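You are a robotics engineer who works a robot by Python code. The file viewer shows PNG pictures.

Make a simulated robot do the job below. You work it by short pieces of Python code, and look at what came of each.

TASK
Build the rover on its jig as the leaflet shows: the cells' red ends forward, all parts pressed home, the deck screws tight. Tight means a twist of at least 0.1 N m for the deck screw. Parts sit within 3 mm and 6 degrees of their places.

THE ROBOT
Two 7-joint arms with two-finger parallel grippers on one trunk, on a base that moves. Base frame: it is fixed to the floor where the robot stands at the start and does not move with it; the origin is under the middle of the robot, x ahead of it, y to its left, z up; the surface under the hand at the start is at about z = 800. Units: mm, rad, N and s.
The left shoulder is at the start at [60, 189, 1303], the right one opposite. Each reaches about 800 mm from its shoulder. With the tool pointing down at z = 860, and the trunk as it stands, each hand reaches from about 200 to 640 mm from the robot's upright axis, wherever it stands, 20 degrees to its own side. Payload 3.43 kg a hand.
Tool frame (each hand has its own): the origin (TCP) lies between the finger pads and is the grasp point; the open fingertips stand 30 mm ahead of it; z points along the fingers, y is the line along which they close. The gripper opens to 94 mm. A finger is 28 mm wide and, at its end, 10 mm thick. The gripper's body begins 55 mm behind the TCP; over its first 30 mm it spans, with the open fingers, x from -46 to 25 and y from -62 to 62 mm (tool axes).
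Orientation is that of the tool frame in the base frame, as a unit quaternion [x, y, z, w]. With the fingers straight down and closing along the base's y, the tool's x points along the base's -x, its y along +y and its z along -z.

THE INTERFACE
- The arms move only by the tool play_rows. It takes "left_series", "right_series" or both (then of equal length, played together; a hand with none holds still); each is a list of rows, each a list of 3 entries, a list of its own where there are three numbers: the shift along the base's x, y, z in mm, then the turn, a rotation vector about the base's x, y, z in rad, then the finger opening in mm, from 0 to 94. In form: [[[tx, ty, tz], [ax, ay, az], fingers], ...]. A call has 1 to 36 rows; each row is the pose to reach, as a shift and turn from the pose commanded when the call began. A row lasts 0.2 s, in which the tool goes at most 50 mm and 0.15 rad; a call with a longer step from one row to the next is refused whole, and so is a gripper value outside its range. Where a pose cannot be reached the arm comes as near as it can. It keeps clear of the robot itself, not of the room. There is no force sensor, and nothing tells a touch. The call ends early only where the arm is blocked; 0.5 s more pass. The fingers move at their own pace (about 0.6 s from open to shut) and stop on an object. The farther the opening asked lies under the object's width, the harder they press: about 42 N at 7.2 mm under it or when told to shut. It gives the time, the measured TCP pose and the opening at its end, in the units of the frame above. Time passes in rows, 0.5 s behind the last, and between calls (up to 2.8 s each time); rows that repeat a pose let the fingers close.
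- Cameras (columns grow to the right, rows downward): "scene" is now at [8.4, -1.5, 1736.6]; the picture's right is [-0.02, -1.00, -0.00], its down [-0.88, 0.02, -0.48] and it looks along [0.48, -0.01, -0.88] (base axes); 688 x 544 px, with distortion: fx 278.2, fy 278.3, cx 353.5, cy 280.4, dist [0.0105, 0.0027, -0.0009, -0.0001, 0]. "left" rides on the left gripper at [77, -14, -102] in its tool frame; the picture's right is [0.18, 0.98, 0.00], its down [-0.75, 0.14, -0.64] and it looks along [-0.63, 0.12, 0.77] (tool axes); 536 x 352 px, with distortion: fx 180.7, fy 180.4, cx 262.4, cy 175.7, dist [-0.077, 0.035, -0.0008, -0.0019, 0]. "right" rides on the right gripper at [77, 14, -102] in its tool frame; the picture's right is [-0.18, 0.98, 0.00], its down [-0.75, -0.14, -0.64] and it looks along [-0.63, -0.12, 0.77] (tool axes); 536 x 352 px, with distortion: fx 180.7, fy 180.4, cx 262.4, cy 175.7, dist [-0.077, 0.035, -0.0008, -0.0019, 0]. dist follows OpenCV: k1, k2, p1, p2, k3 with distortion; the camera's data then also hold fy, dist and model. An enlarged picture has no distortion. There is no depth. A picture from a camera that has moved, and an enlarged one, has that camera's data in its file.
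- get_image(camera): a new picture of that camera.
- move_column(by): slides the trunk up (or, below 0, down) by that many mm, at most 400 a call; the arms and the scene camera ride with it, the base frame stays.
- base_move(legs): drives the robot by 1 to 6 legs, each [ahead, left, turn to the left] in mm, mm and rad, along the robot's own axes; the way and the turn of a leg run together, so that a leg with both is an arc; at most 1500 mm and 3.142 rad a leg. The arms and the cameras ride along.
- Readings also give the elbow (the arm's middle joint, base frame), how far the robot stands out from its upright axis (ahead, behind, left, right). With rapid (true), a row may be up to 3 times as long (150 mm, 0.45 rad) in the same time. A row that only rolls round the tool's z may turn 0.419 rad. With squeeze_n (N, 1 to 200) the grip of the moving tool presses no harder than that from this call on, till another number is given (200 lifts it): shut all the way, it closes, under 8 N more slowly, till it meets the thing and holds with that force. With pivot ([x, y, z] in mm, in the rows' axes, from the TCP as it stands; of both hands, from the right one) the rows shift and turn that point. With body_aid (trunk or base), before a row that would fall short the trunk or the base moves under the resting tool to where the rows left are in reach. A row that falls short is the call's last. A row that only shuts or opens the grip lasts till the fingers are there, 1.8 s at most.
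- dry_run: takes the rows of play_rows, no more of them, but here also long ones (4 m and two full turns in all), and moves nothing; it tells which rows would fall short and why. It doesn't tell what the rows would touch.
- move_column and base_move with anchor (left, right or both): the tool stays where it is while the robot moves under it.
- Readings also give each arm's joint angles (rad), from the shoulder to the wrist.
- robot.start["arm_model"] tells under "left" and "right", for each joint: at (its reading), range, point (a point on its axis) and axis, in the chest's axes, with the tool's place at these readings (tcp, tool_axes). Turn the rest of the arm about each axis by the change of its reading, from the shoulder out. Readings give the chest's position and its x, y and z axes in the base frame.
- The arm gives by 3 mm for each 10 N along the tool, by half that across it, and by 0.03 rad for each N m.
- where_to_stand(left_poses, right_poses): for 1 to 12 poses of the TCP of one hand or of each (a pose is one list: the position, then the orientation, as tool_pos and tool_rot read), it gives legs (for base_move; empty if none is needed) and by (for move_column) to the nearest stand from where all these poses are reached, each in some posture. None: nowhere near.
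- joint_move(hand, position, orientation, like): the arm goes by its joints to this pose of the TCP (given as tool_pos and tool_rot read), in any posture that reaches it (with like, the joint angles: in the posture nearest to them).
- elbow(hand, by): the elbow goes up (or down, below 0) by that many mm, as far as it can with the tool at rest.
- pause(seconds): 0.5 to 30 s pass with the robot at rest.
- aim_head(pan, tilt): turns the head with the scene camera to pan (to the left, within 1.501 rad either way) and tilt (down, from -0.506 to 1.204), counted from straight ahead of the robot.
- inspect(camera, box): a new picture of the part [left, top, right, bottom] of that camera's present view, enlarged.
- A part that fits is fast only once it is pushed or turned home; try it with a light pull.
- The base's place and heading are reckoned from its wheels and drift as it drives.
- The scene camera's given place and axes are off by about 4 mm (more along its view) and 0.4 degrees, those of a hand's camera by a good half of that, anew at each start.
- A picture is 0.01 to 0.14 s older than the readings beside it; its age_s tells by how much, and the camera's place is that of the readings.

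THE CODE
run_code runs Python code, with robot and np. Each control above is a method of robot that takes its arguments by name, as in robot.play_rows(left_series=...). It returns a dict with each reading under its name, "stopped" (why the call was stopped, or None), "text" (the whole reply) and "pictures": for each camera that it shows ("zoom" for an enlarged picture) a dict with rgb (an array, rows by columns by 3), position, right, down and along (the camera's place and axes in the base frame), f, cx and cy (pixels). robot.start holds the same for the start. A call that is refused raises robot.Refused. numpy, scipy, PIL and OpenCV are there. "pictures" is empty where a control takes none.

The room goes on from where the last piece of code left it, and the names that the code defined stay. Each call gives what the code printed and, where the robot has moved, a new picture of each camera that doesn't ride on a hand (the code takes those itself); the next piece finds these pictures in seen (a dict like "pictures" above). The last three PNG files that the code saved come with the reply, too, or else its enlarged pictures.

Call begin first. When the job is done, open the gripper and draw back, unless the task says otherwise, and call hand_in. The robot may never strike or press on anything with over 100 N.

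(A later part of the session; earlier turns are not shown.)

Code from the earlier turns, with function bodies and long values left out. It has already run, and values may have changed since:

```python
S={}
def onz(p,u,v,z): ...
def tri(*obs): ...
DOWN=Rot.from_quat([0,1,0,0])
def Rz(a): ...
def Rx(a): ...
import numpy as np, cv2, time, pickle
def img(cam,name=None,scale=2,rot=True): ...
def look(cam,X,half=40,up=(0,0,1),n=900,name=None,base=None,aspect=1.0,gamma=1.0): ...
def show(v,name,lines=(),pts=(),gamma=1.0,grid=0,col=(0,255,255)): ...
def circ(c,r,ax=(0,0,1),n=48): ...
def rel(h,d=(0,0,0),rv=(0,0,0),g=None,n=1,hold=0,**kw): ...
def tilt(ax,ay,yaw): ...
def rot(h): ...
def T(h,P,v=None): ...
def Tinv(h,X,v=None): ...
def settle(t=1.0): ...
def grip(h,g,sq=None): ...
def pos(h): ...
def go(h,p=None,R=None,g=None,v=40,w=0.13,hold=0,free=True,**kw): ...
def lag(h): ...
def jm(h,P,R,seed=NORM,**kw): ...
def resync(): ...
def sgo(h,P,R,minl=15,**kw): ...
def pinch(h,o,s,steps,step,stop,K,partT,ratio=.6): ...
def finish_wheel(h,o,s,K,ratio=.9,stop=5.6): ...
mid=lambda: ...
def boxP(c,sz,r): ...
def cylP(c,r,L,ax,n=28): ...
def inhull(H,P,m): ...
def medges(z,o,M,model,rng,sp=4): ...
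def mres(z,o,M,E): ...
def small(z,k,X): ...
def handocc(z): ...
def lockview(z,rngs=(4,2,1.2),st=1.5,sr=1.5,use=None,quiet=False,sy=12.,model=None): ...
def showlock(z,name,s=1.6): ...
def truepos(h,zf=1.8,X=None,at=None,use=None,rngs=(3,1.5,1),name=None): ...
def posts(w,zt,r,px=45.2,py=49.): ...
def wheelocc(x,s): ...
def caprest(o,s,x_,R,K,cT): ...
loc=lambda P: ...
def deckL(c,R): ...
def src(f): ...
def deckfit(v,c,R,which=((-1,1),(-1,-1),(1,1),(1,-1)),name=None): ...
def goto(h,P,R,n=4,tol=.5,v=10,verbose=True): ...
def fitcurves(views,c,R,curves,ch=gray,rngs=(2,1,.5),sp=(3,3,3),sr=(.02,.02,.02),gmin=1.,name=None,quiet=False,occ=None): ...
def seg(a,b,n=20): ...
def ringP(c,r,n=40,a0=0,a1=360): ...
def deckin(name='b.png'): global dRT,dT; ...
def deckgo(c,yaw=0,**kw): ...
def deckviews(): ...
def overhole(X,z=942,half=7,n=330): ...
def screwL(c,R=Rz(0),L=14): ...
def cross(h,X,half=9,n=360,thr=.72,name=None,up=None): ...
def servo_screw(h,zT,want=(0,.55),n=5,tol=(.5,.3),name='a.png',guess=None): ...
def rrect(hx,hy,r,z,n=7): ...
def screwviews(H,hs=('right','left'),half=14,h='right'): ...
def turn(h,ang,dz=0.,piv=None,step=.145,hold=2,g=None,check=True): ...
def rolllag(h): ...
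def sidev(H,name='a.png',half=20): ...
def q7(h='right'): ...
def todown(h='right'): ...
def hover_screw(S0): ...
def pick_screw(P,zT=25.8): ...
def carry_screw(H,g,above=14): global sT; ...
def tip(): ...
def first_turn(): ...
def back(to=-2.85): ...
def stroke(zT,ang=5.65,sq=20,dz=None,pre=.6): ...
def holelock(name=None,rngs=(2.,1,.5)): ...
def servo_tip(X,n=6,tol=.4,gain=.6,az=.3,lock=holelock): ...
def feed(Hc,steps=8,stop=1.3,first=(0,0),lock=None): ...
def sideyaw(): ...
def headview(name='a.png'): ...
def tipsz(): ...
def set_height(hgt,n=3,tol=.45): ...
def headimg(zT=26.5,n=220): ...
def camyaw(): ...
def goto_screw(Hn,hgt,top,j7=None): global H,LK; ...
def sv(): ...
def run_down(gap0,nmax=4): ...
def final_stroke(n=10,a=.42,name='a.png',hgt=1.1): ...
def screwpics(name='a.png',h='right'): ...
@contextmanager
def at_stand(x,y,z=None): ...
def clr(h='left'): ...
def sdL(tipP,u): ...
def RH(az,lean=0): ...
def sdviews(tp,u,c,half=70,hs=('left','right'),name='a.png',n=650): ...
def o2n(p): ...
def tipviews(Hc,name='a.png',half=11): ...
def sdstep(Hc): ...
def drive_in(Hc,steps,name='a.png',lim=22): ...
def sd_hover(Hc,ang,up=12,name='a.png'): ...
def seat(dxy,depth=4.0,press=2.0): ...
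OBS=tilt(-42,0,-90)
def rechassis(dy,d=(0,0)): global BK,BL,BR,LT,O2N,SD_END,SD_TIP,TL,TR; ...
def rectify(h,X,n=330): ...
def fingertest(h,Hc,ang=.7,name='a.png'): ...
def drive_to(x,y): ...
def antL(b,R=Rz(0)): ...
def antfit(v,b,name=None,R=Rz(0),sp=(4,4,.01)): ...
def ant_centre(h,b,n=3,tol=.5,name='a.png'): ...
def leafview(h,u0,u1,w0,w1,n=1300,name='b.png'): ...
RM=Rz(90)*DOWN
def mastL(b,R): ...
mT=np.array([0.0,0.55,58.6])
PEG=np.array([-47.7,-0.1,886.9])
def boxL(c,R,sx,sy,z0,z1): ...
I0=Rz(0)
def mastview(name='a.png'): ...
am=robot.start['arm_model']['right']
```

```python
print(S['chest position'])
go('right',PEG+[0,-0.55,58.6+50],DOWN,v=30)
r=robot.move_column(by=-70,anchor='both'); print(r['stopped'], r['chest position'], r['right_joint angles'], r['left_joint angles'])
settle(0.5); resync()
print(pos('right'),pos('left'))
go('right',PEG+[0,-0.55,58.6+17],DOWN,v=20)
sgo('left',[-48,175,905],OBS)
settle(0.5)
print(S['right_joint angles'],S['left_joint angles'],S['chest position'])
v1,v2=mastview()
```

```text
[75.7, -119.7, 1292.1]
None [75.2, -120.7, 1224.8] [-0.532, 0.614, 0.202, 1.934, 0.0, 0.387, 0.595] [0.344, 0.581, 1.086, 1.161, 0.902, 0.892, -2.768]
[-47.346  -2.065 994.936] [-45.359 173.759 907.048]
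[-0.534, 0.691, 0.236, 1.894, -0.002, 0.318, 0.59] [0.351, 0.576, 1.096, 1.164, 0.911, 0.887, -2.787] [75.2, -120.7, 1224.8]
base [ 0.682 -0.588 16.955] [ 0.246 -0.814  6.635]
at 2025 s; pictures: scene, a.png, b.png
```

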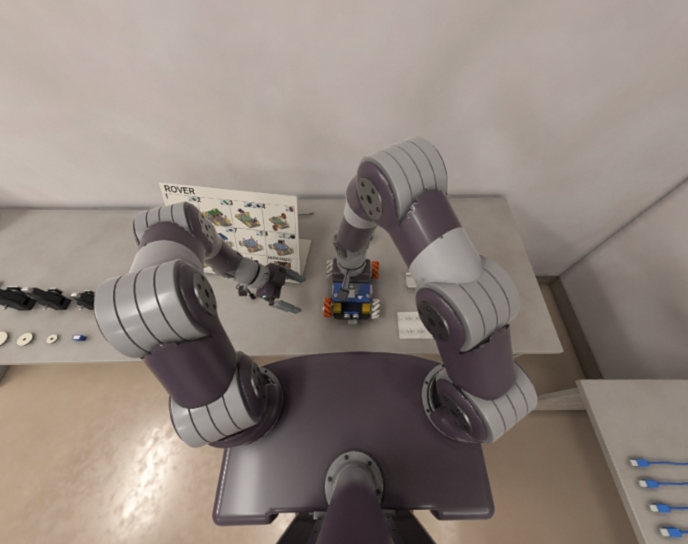

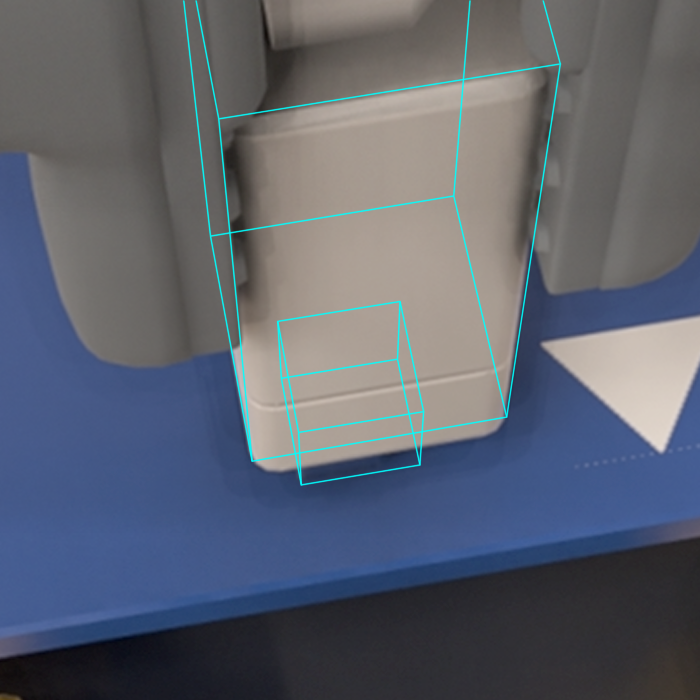

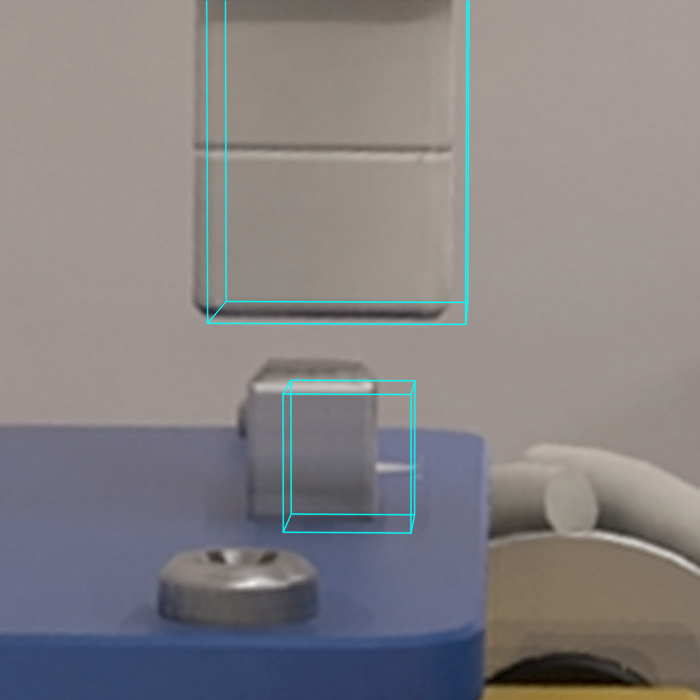

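```python
rel('right',[1.1,0.6,-4],n=2,hold=2)
v1,v2=mastview()
```

```text
base [ 1.379 -0.108 13.346] [-0.769  0.79   6.628]
at 2026 s; pictures: scene, a.png, b.png
```

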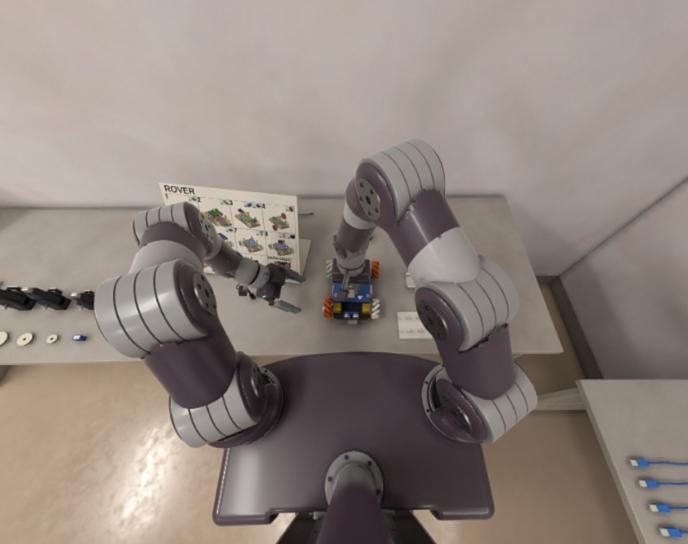

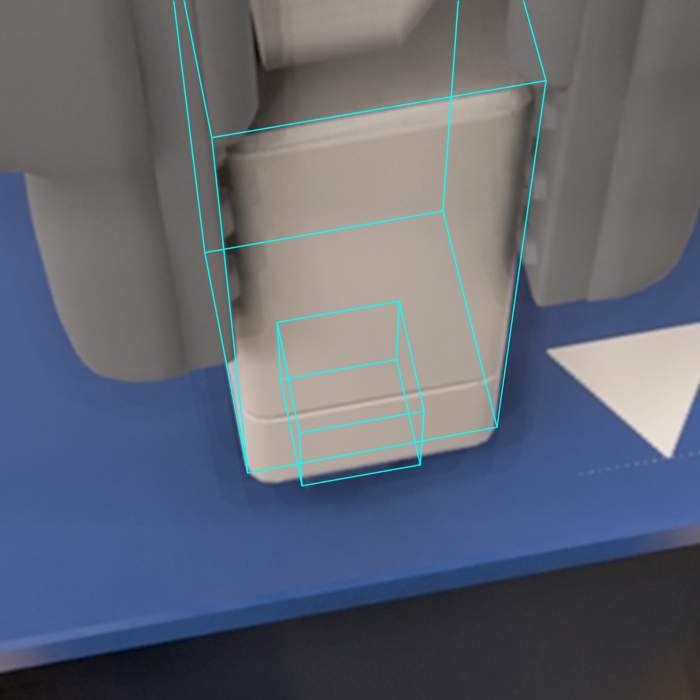

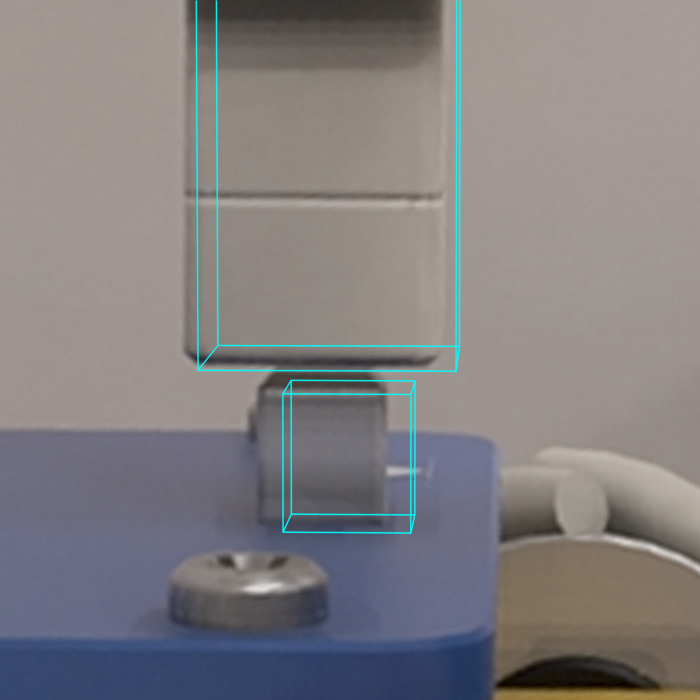

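```python
rel('right',[-0.3,0,-3],n=2,hold=1); print(pos('right'),lag('right'))
for k in range(4):
    rel('right',[0,0,-2.5],n=1,hold=1); l=lag('right'); print(T('right',mT)-PEG,l)
    if l[2]>3.5: break
v1,v2=mastview()
```

```text
[-46.568  -0.051 956.537] [ 0.332 -0.001  1.037]
[1.085 0.485 8.336] [-0.056 -0.187  0.834]
[ 0.356 -0.345  4.502] [-0.455 -0.884 -0.497]
[0.597 0.229 1.995] [-0.239 -0.385 -0.505]
[0.665 0.092 0.289] [ 0.137 -0.453  0.288]
base [0.665 0.092 0.289] [-0.929  4.581  6.913]
at 2029 s; pictures: scene, a.png, b.png
```

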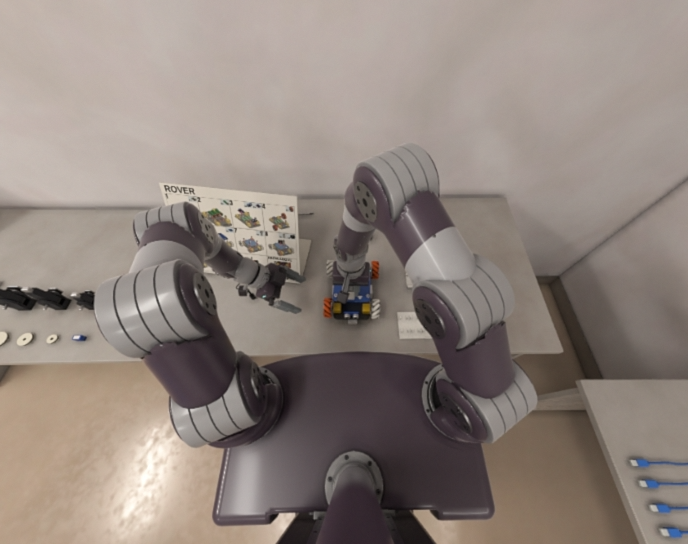

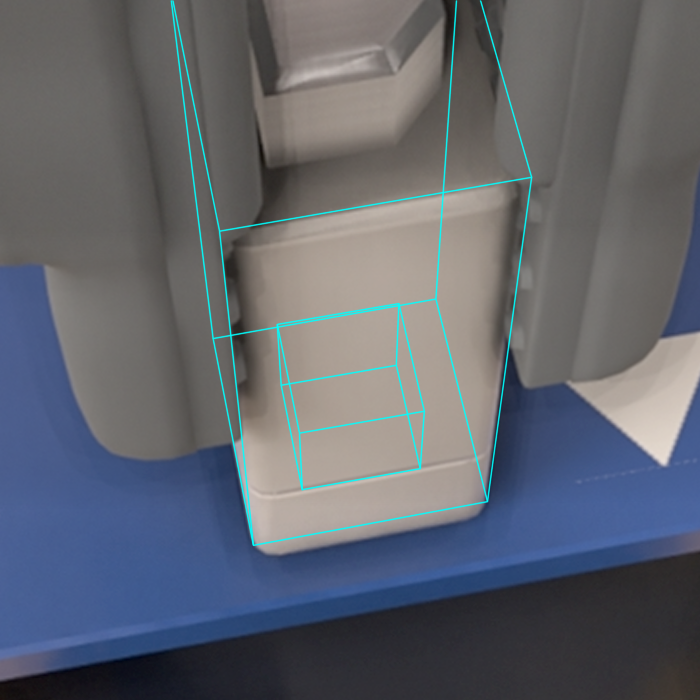

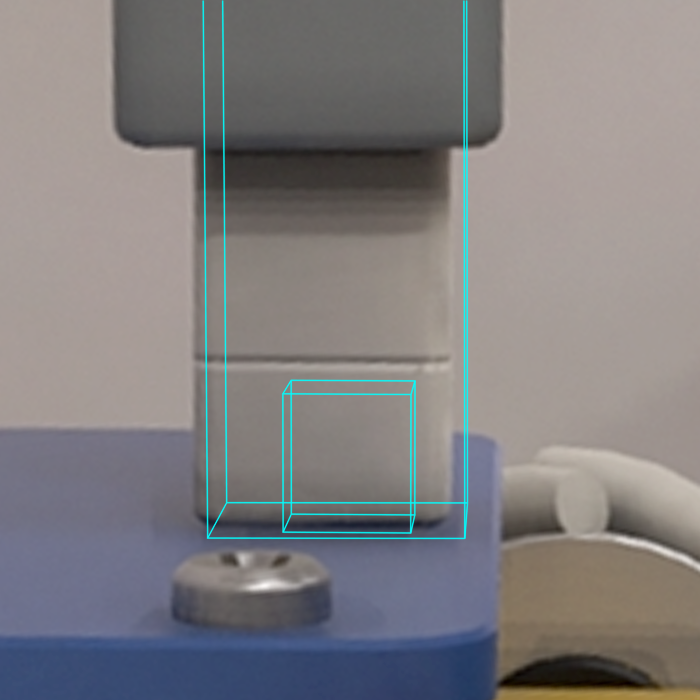

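```python
for k in range(6):
    rel('right',[0,0,-1.6],n=1,hold=1); l=lag('right'); print(T('right',mT)-PEG,l)
    if l[2]>7.3: break
v1,v2=mastview()
```

```text
[0.641 0.598 0.443] [0.065 0.076 2.043]
[1.724 0.106 0.49 ] [ 1.12  -0.439  3.69 ]
[ 1.784 -0.116  0.598] [ 1.159 -0.644  5.398]
[2.201 0.367 0.819] [ 1.513 -0.196  7.22 ]
[1.389 0.197 1.396] [ 0.69  -0.402  9.396]
base [1.389 0.197 1.396] [-0.006  1.664  6.794]
at 2031 s; pictures: scene, a.png, b.png
```

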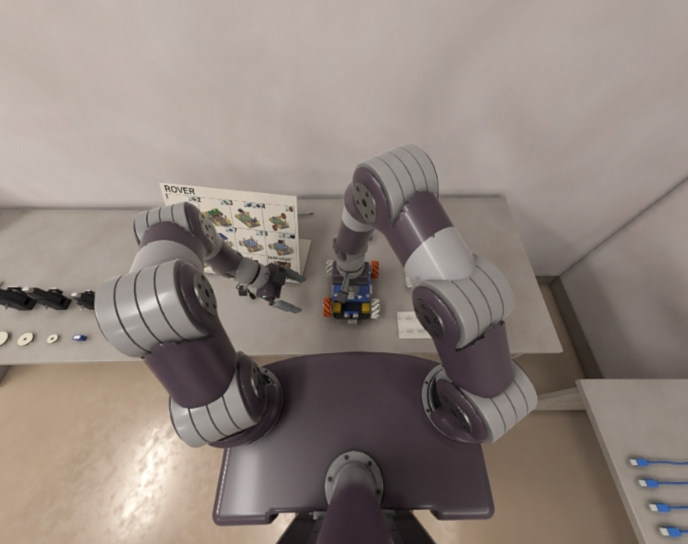

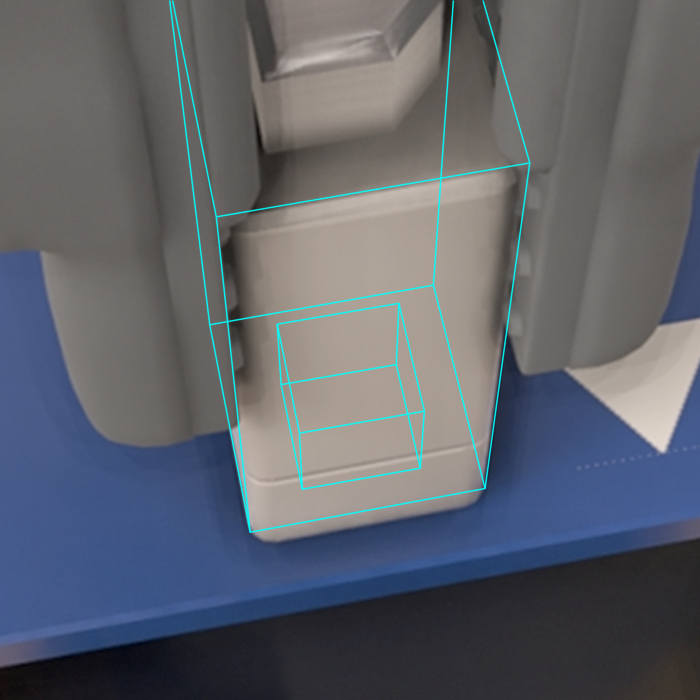

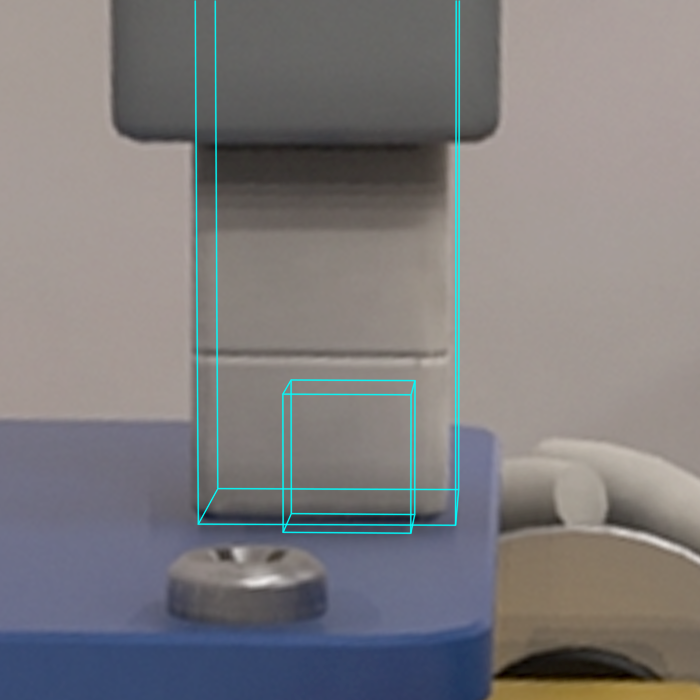

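```python
rel('right',[0,0,8.5],n=3,hold=1); print(T('right',mT)-PEG,lag('right'))
va=look('left',PEG+[0,0,0],half=30,n=700); show(va,'a.png',gamma=0.8)
for k in range(3):
    rel('right',[0,0,1.2],n=1,hold=1); print(T('right',mT)-PEG,lag('right'))
vb=look('left',PEG+[0,0,0],half=30,n=700); show(vb,'b.png',gamma=0.8)
```

```text
[1.235 1.164 0.89 ] [0.573 0.551 0.39 ]
[1.508 1.206 1.057] [ 0.803  0.551 -0.644]
[1.474 1.345 1.039] [ 0.808  0.743 -1.862]
[-0.671 -0.314  1.314] [-1.284 -0.85  -2.786]
at 2034 s; pictures: scene, a.png, b.png
```

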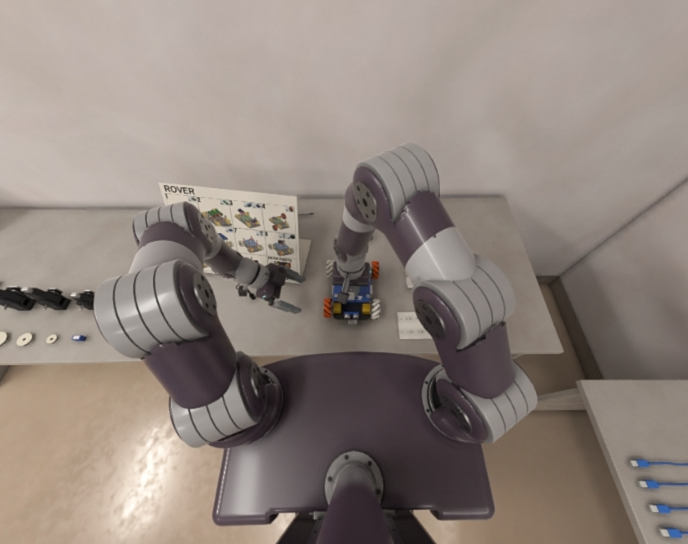

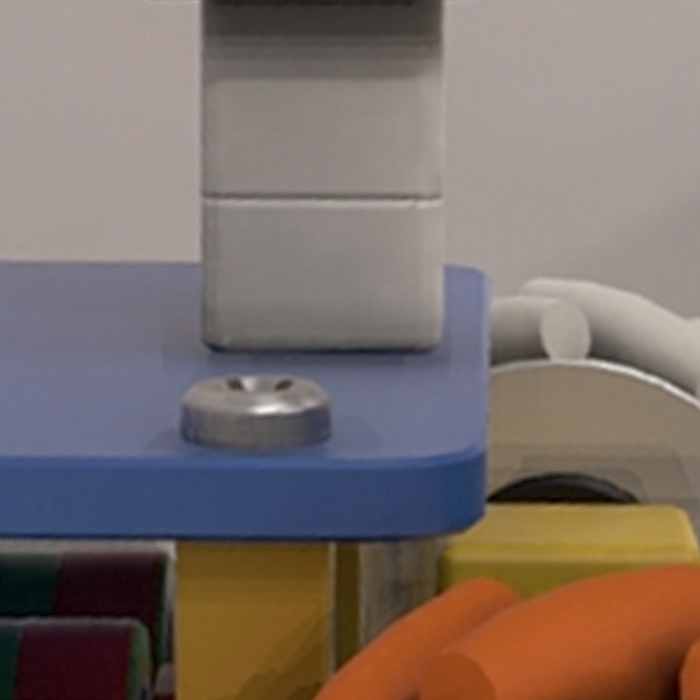

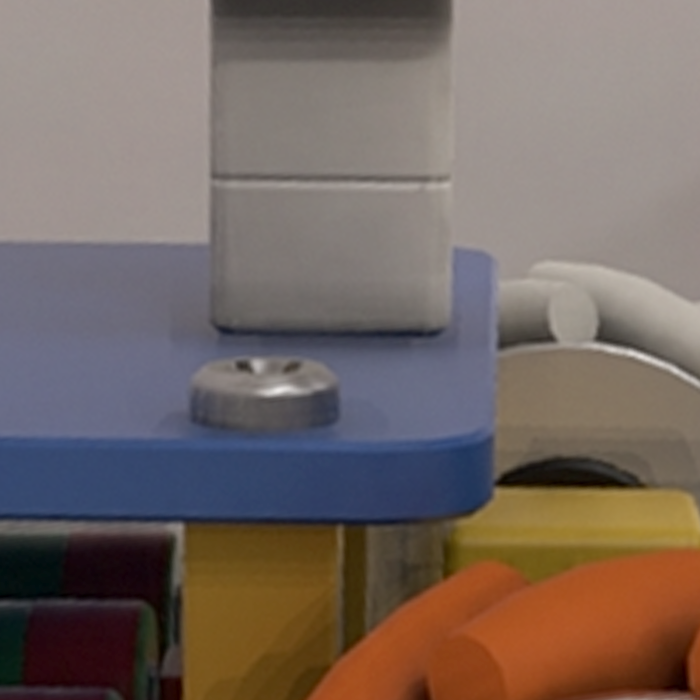

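```python
rel('right',[0,0,-3.4],n=2,hold=2); print(T('right',mT)-PEG,lag('right'))
grip('right',44)
HELD={}
go('right',pos('right')+[0,0,70],DOWN,v=30)
va=look('left',PEG+[0,0,20],half=60,n=700); show(va,'a.png',gamma=0.8)
LB=np.array([106,-335,801.])
go('right',[60,-200,1030],DOWN,v=45)
go('right',[LB[0]-10,LB[1],930],DOWN,g=94,v=45)
v=img('right','r.png')
vA=look('right',LB+[0,0,15],half=45,n=900); show(vA,'b.png',gamma=0.5)
print(S['right_joint angles'])
```

```text
[0.93 1.56 2.75] [0.21  0.903 2.049]
grip right 44 -> 43.9
[0.328, 0.984, 0.157, 1.442, 0.0, 0.564, -0.274]
at 2040 s; pictures: scene, a.png, r.png, b.png
```

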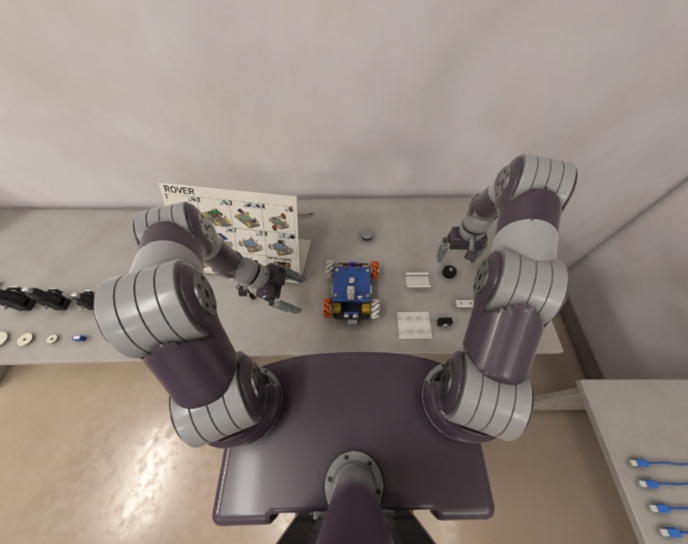

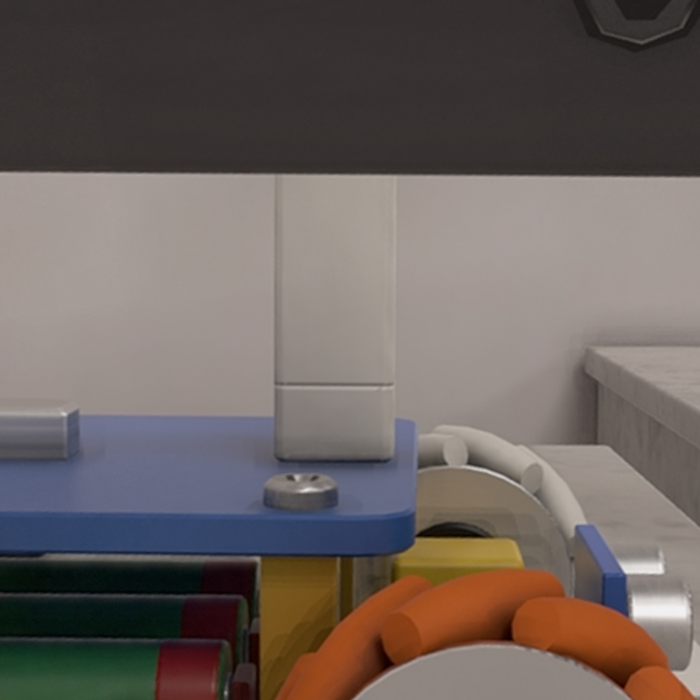

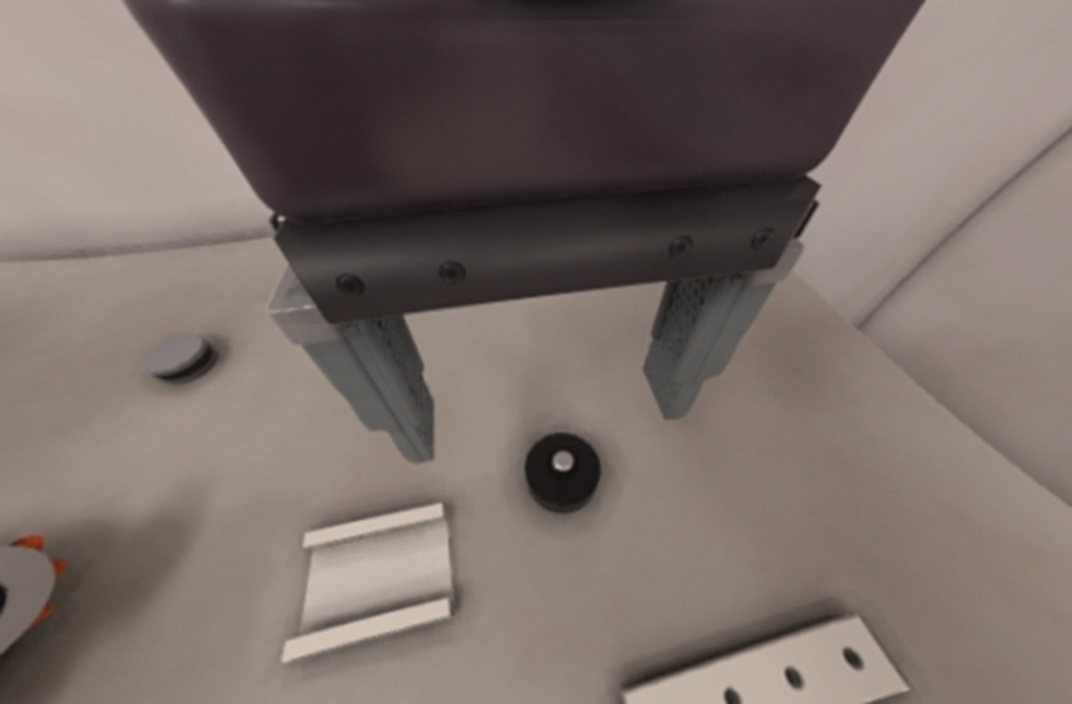

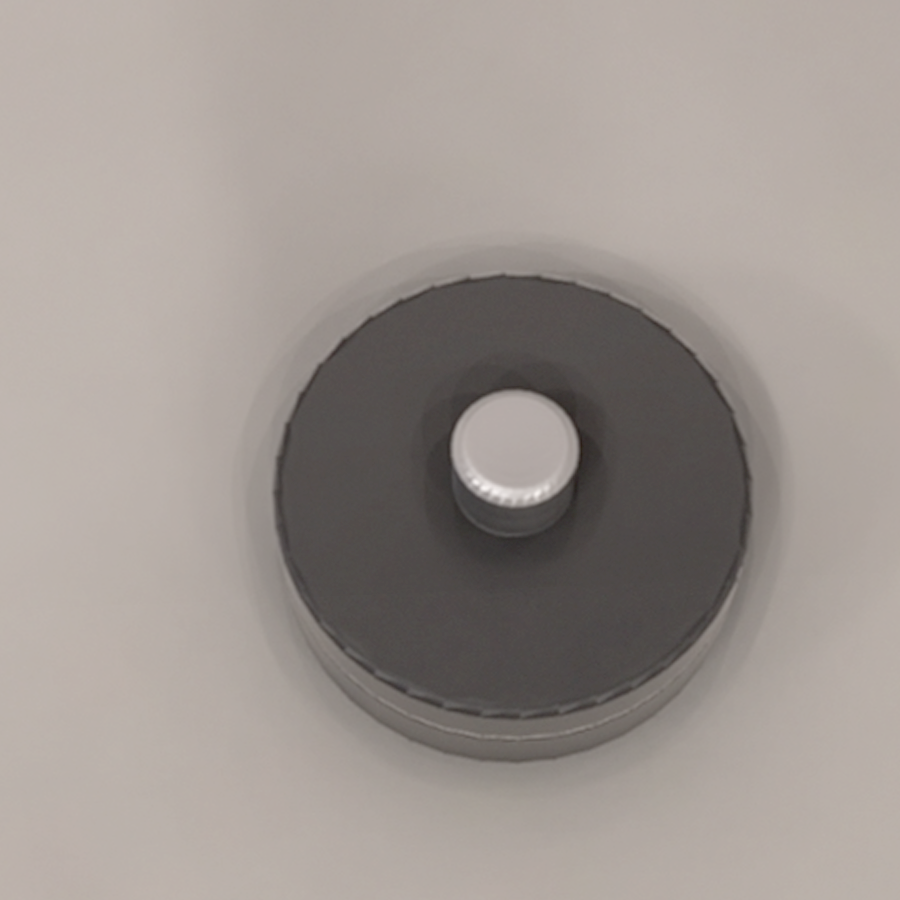

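```python
go('right',[LB[0]-60,LB[1]-6,890],DOWN,v=40); settle(0.5)
vB=look('right',LB+[-3,-6,12],half=45,n=900); show(vB,'a.png',gamma=0.5)
```

```text
at 2042 s; pictures: scene, a.png
```

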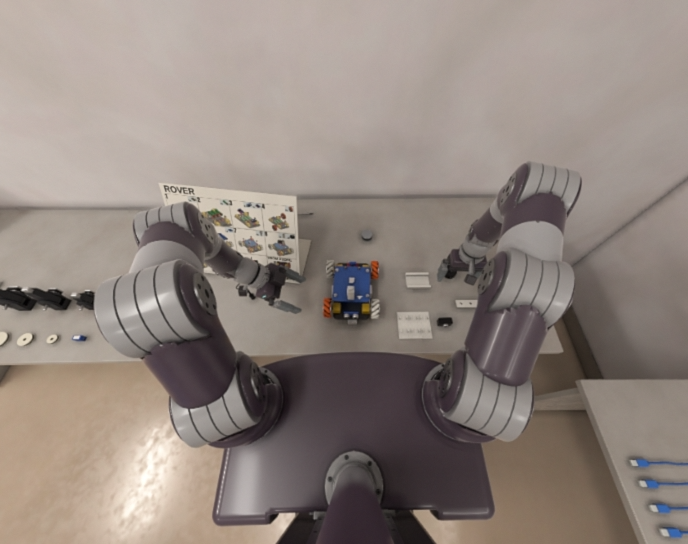

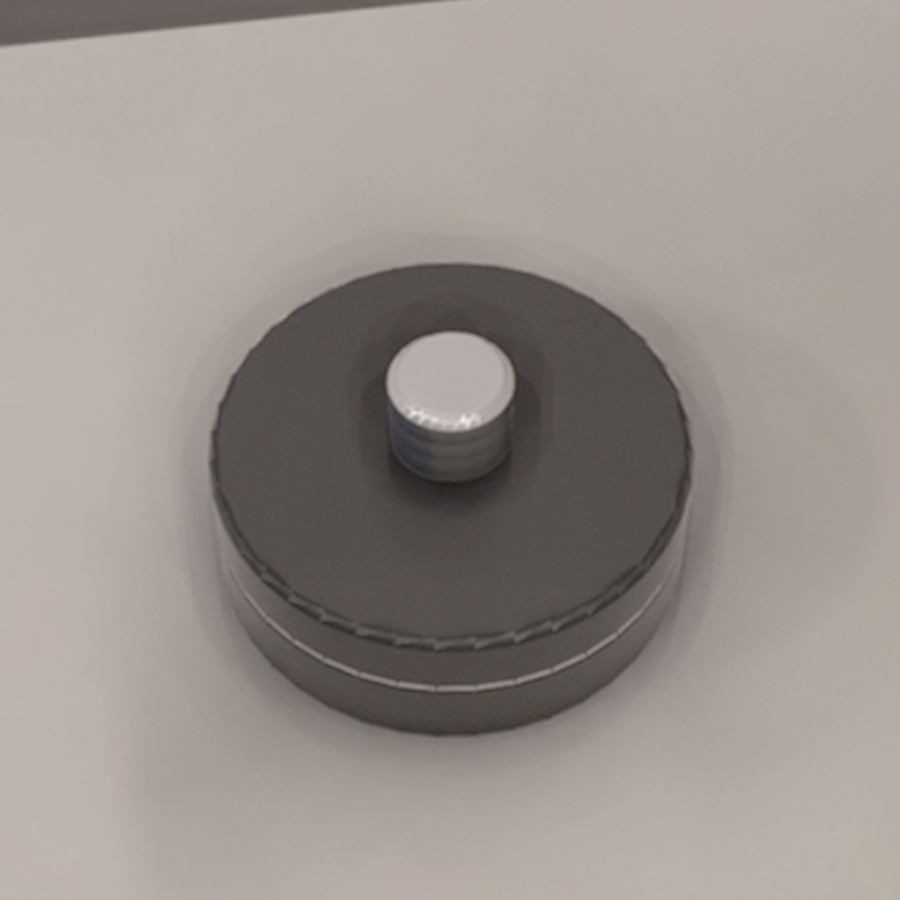

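```python
pt=tri((vA,515,447),(vB,451,381)); print('peg top',pt)
for v,pts in ((vA,[(275,495),(752,495),(513,274),(515,718)]),(vB,[(210,458),(693,455),(452,263),(455,651)])):
    for z in (814,816,818,820):
        P=np.array([onz(v,*p,z) for p in pts])
        print(z, 'dia y',np.linalg.norm(P[0]-P[1]).round(1),'dia x',np.linalg.norm(P[2]-P[3]).round(1),'c',((P[2]+P[3])/2).round(1),((P[0]+P[1])/2).round(1))
for z in (799,800,801,802):
    print(z,onz(vA,515,761,z),onz(vB,455,735,z))
```

```text
peg top (array([ 100.229, -340.395,  827.234]), array([0.347, 0.347]))
814 dia y 47.7 dia x 48.0 c [ 101.4 -340.6  814. ] [ 100.6 -340.3  814. ]
816 dia y 47.3 dia x 47.5 c [ 100.6 -340.3  816. ] [  99.8 -340.1  816. ]
818 dia y 46.9 dia x 47.1 c [  99.8 -340.1  818. ] [  99.  -339.9  818. ]
820 dia y 46.4 dia x 46.7 c [  99.  -339.9  820. ] [  98.3 -339.6  820. ]
814 dia y 47.9 dia x 48.5 c [ 102.8 -341.4  814. ] [ 101.4 -341.   814. ]
816 dia y 47.4 dia x 47.9 c [ 101.3 -341.1  816. ] [  99.9 -340.8  816. ]
818 dia y 46.8 dia x 47.4 c [  99.8 -340.9  818. ] [  98.4 -340.5  818. ]
820 dia y 46.3 dia x 46.9 c [  98.3 -340.7  820. ] [  96.9 -340.3  820. ]
799 [  77.868 -335.404  799.   ] [  78.557 -337.979  799.   ]
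800 [  77.604 -335.314  800.   ] [  77.983 -337.892  800.   ]
801 [  77.339 -335.224  801.   ] [  77.41  -337.806  801.   ]
802 [  77.074 -335.134  802.   ] [  76.836 -337.719  802.   ]
at 2042 s; pictures: none, as the robot has not moved
```

```python
LB=np.array([100.3,-340.5,801.])
def lbL(b,R=I0):
    ax=R.apply([0,0,1])
    return [circ(b,24,ax),circ(b+16*ax,24,ax),circ(b+16*ax,6.2,ax),circ(b+26*ax,6.2,ax)]
go('right',LB+[0,-0.55,70],DOWN,g=70,v=30)
go('right',LB+[0,-0.55,38],DOWN,v=20); settle(0.5)
print(Tinv('right',LB))
v=look('right',LB+[0,0,12],half=50,n=900); show(v,'a.png',lines=lbL(LB),gamma=0.5)
```

```text
[ 0.25  -0.569 36.887]
at 2044 s; pictures: scene, a.png
```

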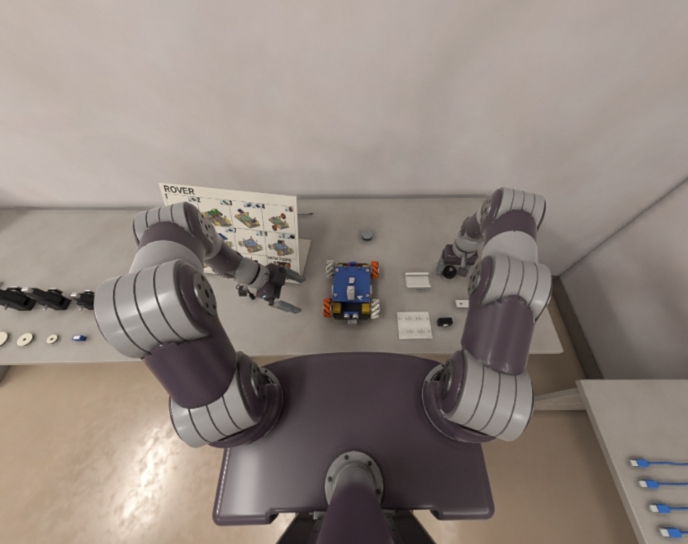

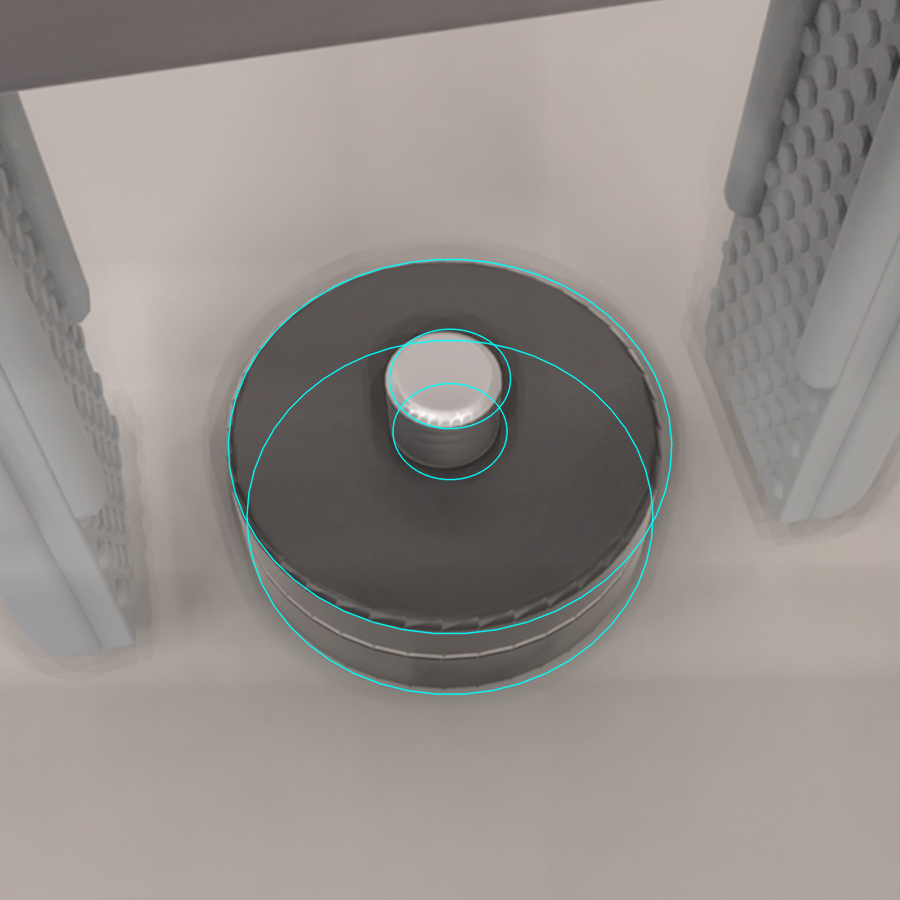

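```python
rel('right',[0.2,-0.4,-4.2],n=2,hold=2); print(Tinv('right',LB),lag('right'))
grip('right',0,sq=10); grip('right',0,sq=200); print(lag('right'))
lT=Tinv('right',LB); print(lT)
go('right',pos('right')+[0,0,25],DOWN,v=20)
lT=np.array([lT[0],0.55,lT[2]])
v=look('right',T('right',lT)+[0,0,12],half=45,n=900); show(v,'a.png',lines=lbL(T('right',lT)),gamma=0.5)
```

```text
[-0.619  1.661 32.24 ] [-0.713 -0.805 -1.564]
grip right 0 -> 47.5
grip right 0 -> 46.8
[ 0.55  -0.786 -1.057]
[ 0.661  1.589 32.752]
at 2049 s; pictures: scene, a.png
```

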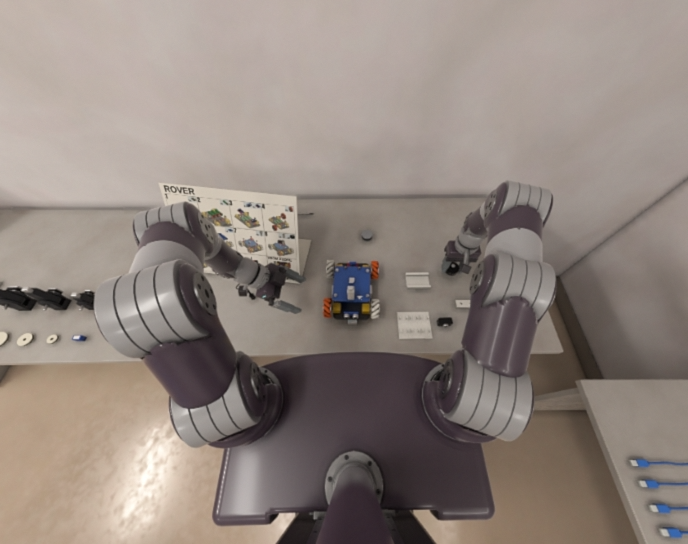

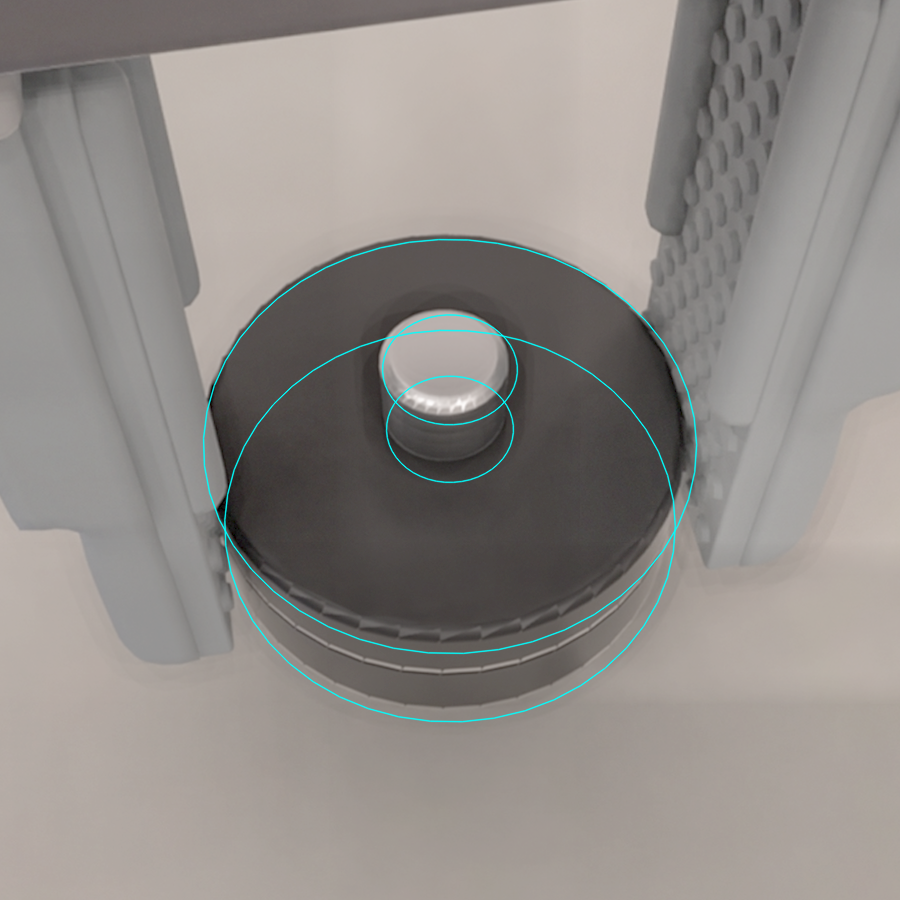

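```python
go('right',[100,-340,1040],DOWN,v=45)
sgo('left',[-70,190,985],tilt(-50,0,-90))
go('right',[-60,-60,1050],RM,v=45)
Rt=Rx(45)*RM
go('right',[-70,20,1030],Rt,v=40); settle(0.5)
Xb=T('right',lT); print(Xb,pos('left'),S['right_joint angles'])
vU=look('left',Xb,half=36,n=900)
show(vU,'a.png',gamma=0.5,lines=lbL(Xb,rot('right')*DOWN.inv())[:1])
```

```text
[ -73.102   45.288 1006.371] [-70.44  190.291 987.093] [-0.229, 0.026, 1.194, 1.567, 1.487, 0.745, -2.63]
at 2057 s; pictures: scene, a.png
```

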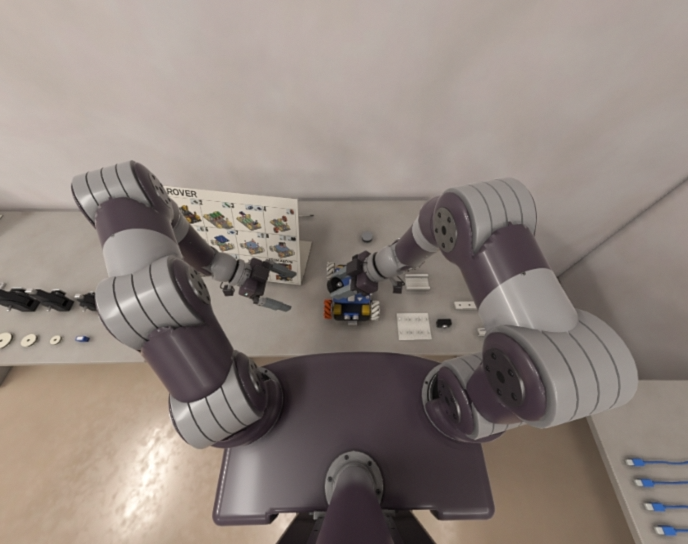

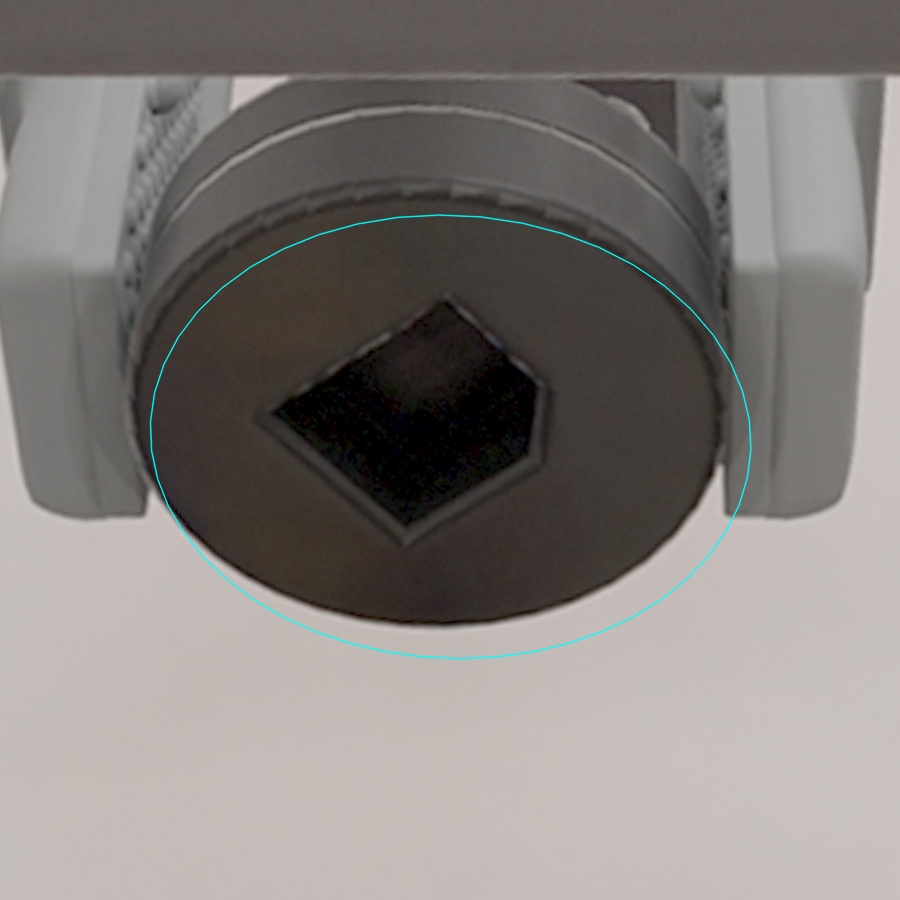

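```python
import cv2
print(vU.keys())
def proj(v,X):
    d=np.asarray(X,float)-np.asarray(v['position'])
    z=d@np.asarray(v['along'])
    return np.stack([v['cx']+v['f']*(d@np.asarray(v['right']))/z, v['cy']+v['f']*(d@np.asarray(v['down']))/z],-1)
def toolrect(v,h,zT,half=30,s=15):
    # picture as seen from ABOVE at DOWN pose: up = W +x (tool -x), left = W +y (tool +y)
    n=int(2*half*s); u=(np.arange(n)-n/2+0.5)/s
    U,V=np.meshgrid(u,u)
    P=np.stack([V,-U,np.full_like(U,zT)],-1).reshape(-1,3)
    X=pos(h)+rot(h).apply(P)
    uv=proj(v,X).reshape(n,n,2).astype(np.float32)
    return cv2.remap(np.asarray(v['rgb']),uv[...,0],uv[...,1],cv2.INTER_CUBIC)
im=toolrect(vU,'right',lT[2])
from PIL import Image
Image.fromarray((255*(im/255.)**0.45).astype(np.uint8)).save('a.png')
```

```text
dict_keys(['position', 'right', 'down', 'along', 'f', 'cx', 'cy', 'model', 'age_s', 'rgb', 'cam', 'raw', 'tcp', 'gap', 'q', 'chest', 'WF', 'log', 'off', 'M0', 'ntiles'])
at 2057 s; pictures: a.png
```

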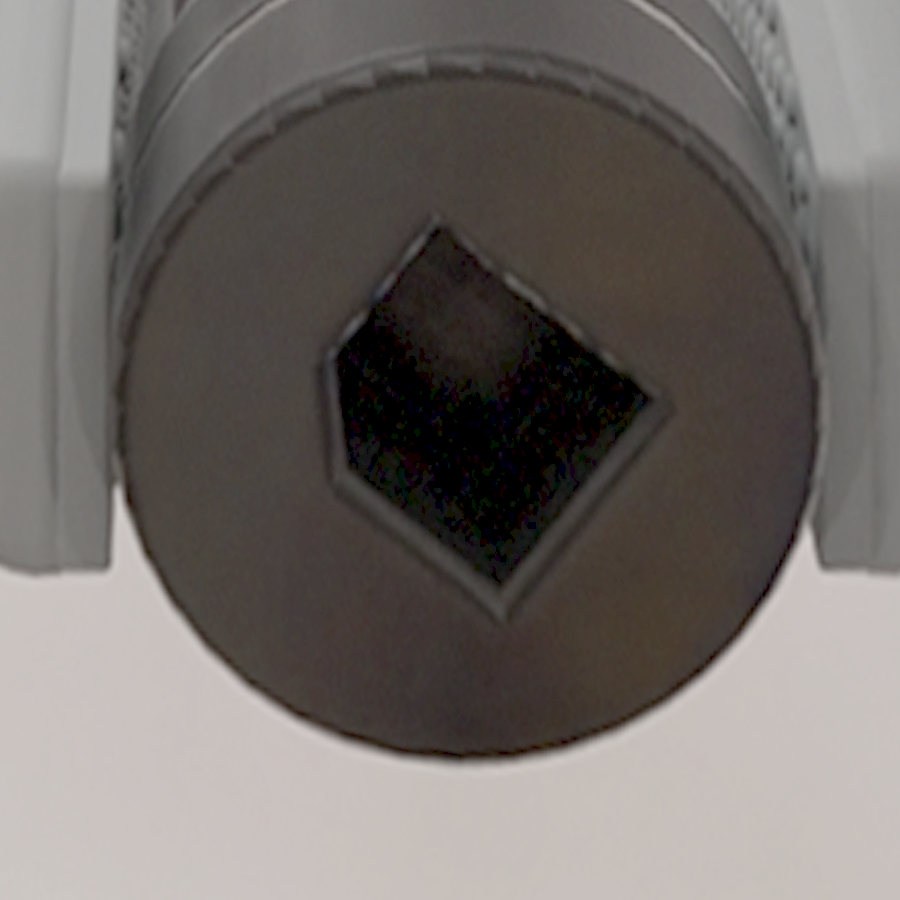

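```python
go('right',[-70,20,1040],RM,v=40)
RL=Rz(128.6)*DOWN
BP=np.array([6.2,-0.1,886.9])
go('right',[6,0,1040],RL,v=40)
print(S['right_joint angles'])
v0=look('right',T('right',lT)+[0,0,12],half=40,n=900)
def lbcurves():
    return [ringP(np.array([0,0,25.3]),6.0,40), ringP(np.array([0,0,15.5]),24.0,60)]
sgo('left',[6,200,930],OBS) if False else None
print(clr('left'))
sgo('left',[-20,185,930],OBS)
sgo('left',[-10,175,905],OBS)
print(clr('left'))
tgt=BP-RL.apply(lT)
go('right',tgt+[0,0,70],RL,v=30)
go('right',tgt+[0,0,25],RL,v=20); settle(0.5)
def lbview():
    Xb=T('right',lT); Rm=rot('right')*RL.inv()
    L=lbL(Xb,Rm)+boxL(BP,I0,18.2,16.2,0,8)+boxL(PEG,I0,20,20,0,50)+[circ(np.array([sx*45,sy*49,891.]),5.3) for sx in (1,-1) for sy in (1,-1)]+[circ(np.array([52.1,sy*21.9,898.4]),3) for sy in (1,-1)]
    v1=look('right',BP+[0,0,10],half=62,n=900); show(v1,'a.png',lines=L,gamma=0.7)
    v2=look('left',BP+[0,0,12],half=36,n=900,aspect=0.6); show(v2,'b.png',lines=L,gamma=0.7)
    print('base',Xb-BP, Rm.as_rotvec()*1000)
    return v1,v2
v1,v2=lbview(); print(S['right_joint angles'])
```

```text
[-0.469, 0.567, 0.29, 1.672, -0.005, 0.607, -1.712]
[ 0.47  0.75  0.44  1.78  0.94  0.96 -2.97] (leaflet gap, lowest z, farthest x) {'fing': (117, 955, -7), 'body': (140, 1002, -6), 'cam': (174, 962, -62), 'wrist': (182, 1019, -23), 'fore': (213, 1069, -24), 'upper': (397, 1288, -78)}
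{'fing': (117, 955, -7), 'body': (140, 1002, -6), 'cam': (174, 962, -62), 'wrist': (182, 1019, -23), 'fore': (213, 1069, -24), 'upper': (397, 1288, -78)}
[ 0.31  1.    0.41  1.51  1.    0.84 -2.86] (leaflet gap, lowest z, farthest x) {'fing': (25, 875, 54), 'body': (50, 931, 55), 'cam': (89, 901, -1), 'wrist': (93, 952, 39), 'fore': (127, 1010, 39), 'upper': (319, 1251, -34)}
{'fing': (25, 875, 54), 'body': (50, 931, 55), 'cam': (89, 901, -1), 'wrist': (93, 952, 39), 'fore': (127, 1010, 39), 'upper': (319, 1251, -34)}
base [-0.678  2.796 25.737] [-3.402 -2.948  4.378]
[-0.473, 0.778, 0.37, 1.569, -0.009, 0.422, -1.707]
at 2065 s; pictures: scene, a.png, b.png
```

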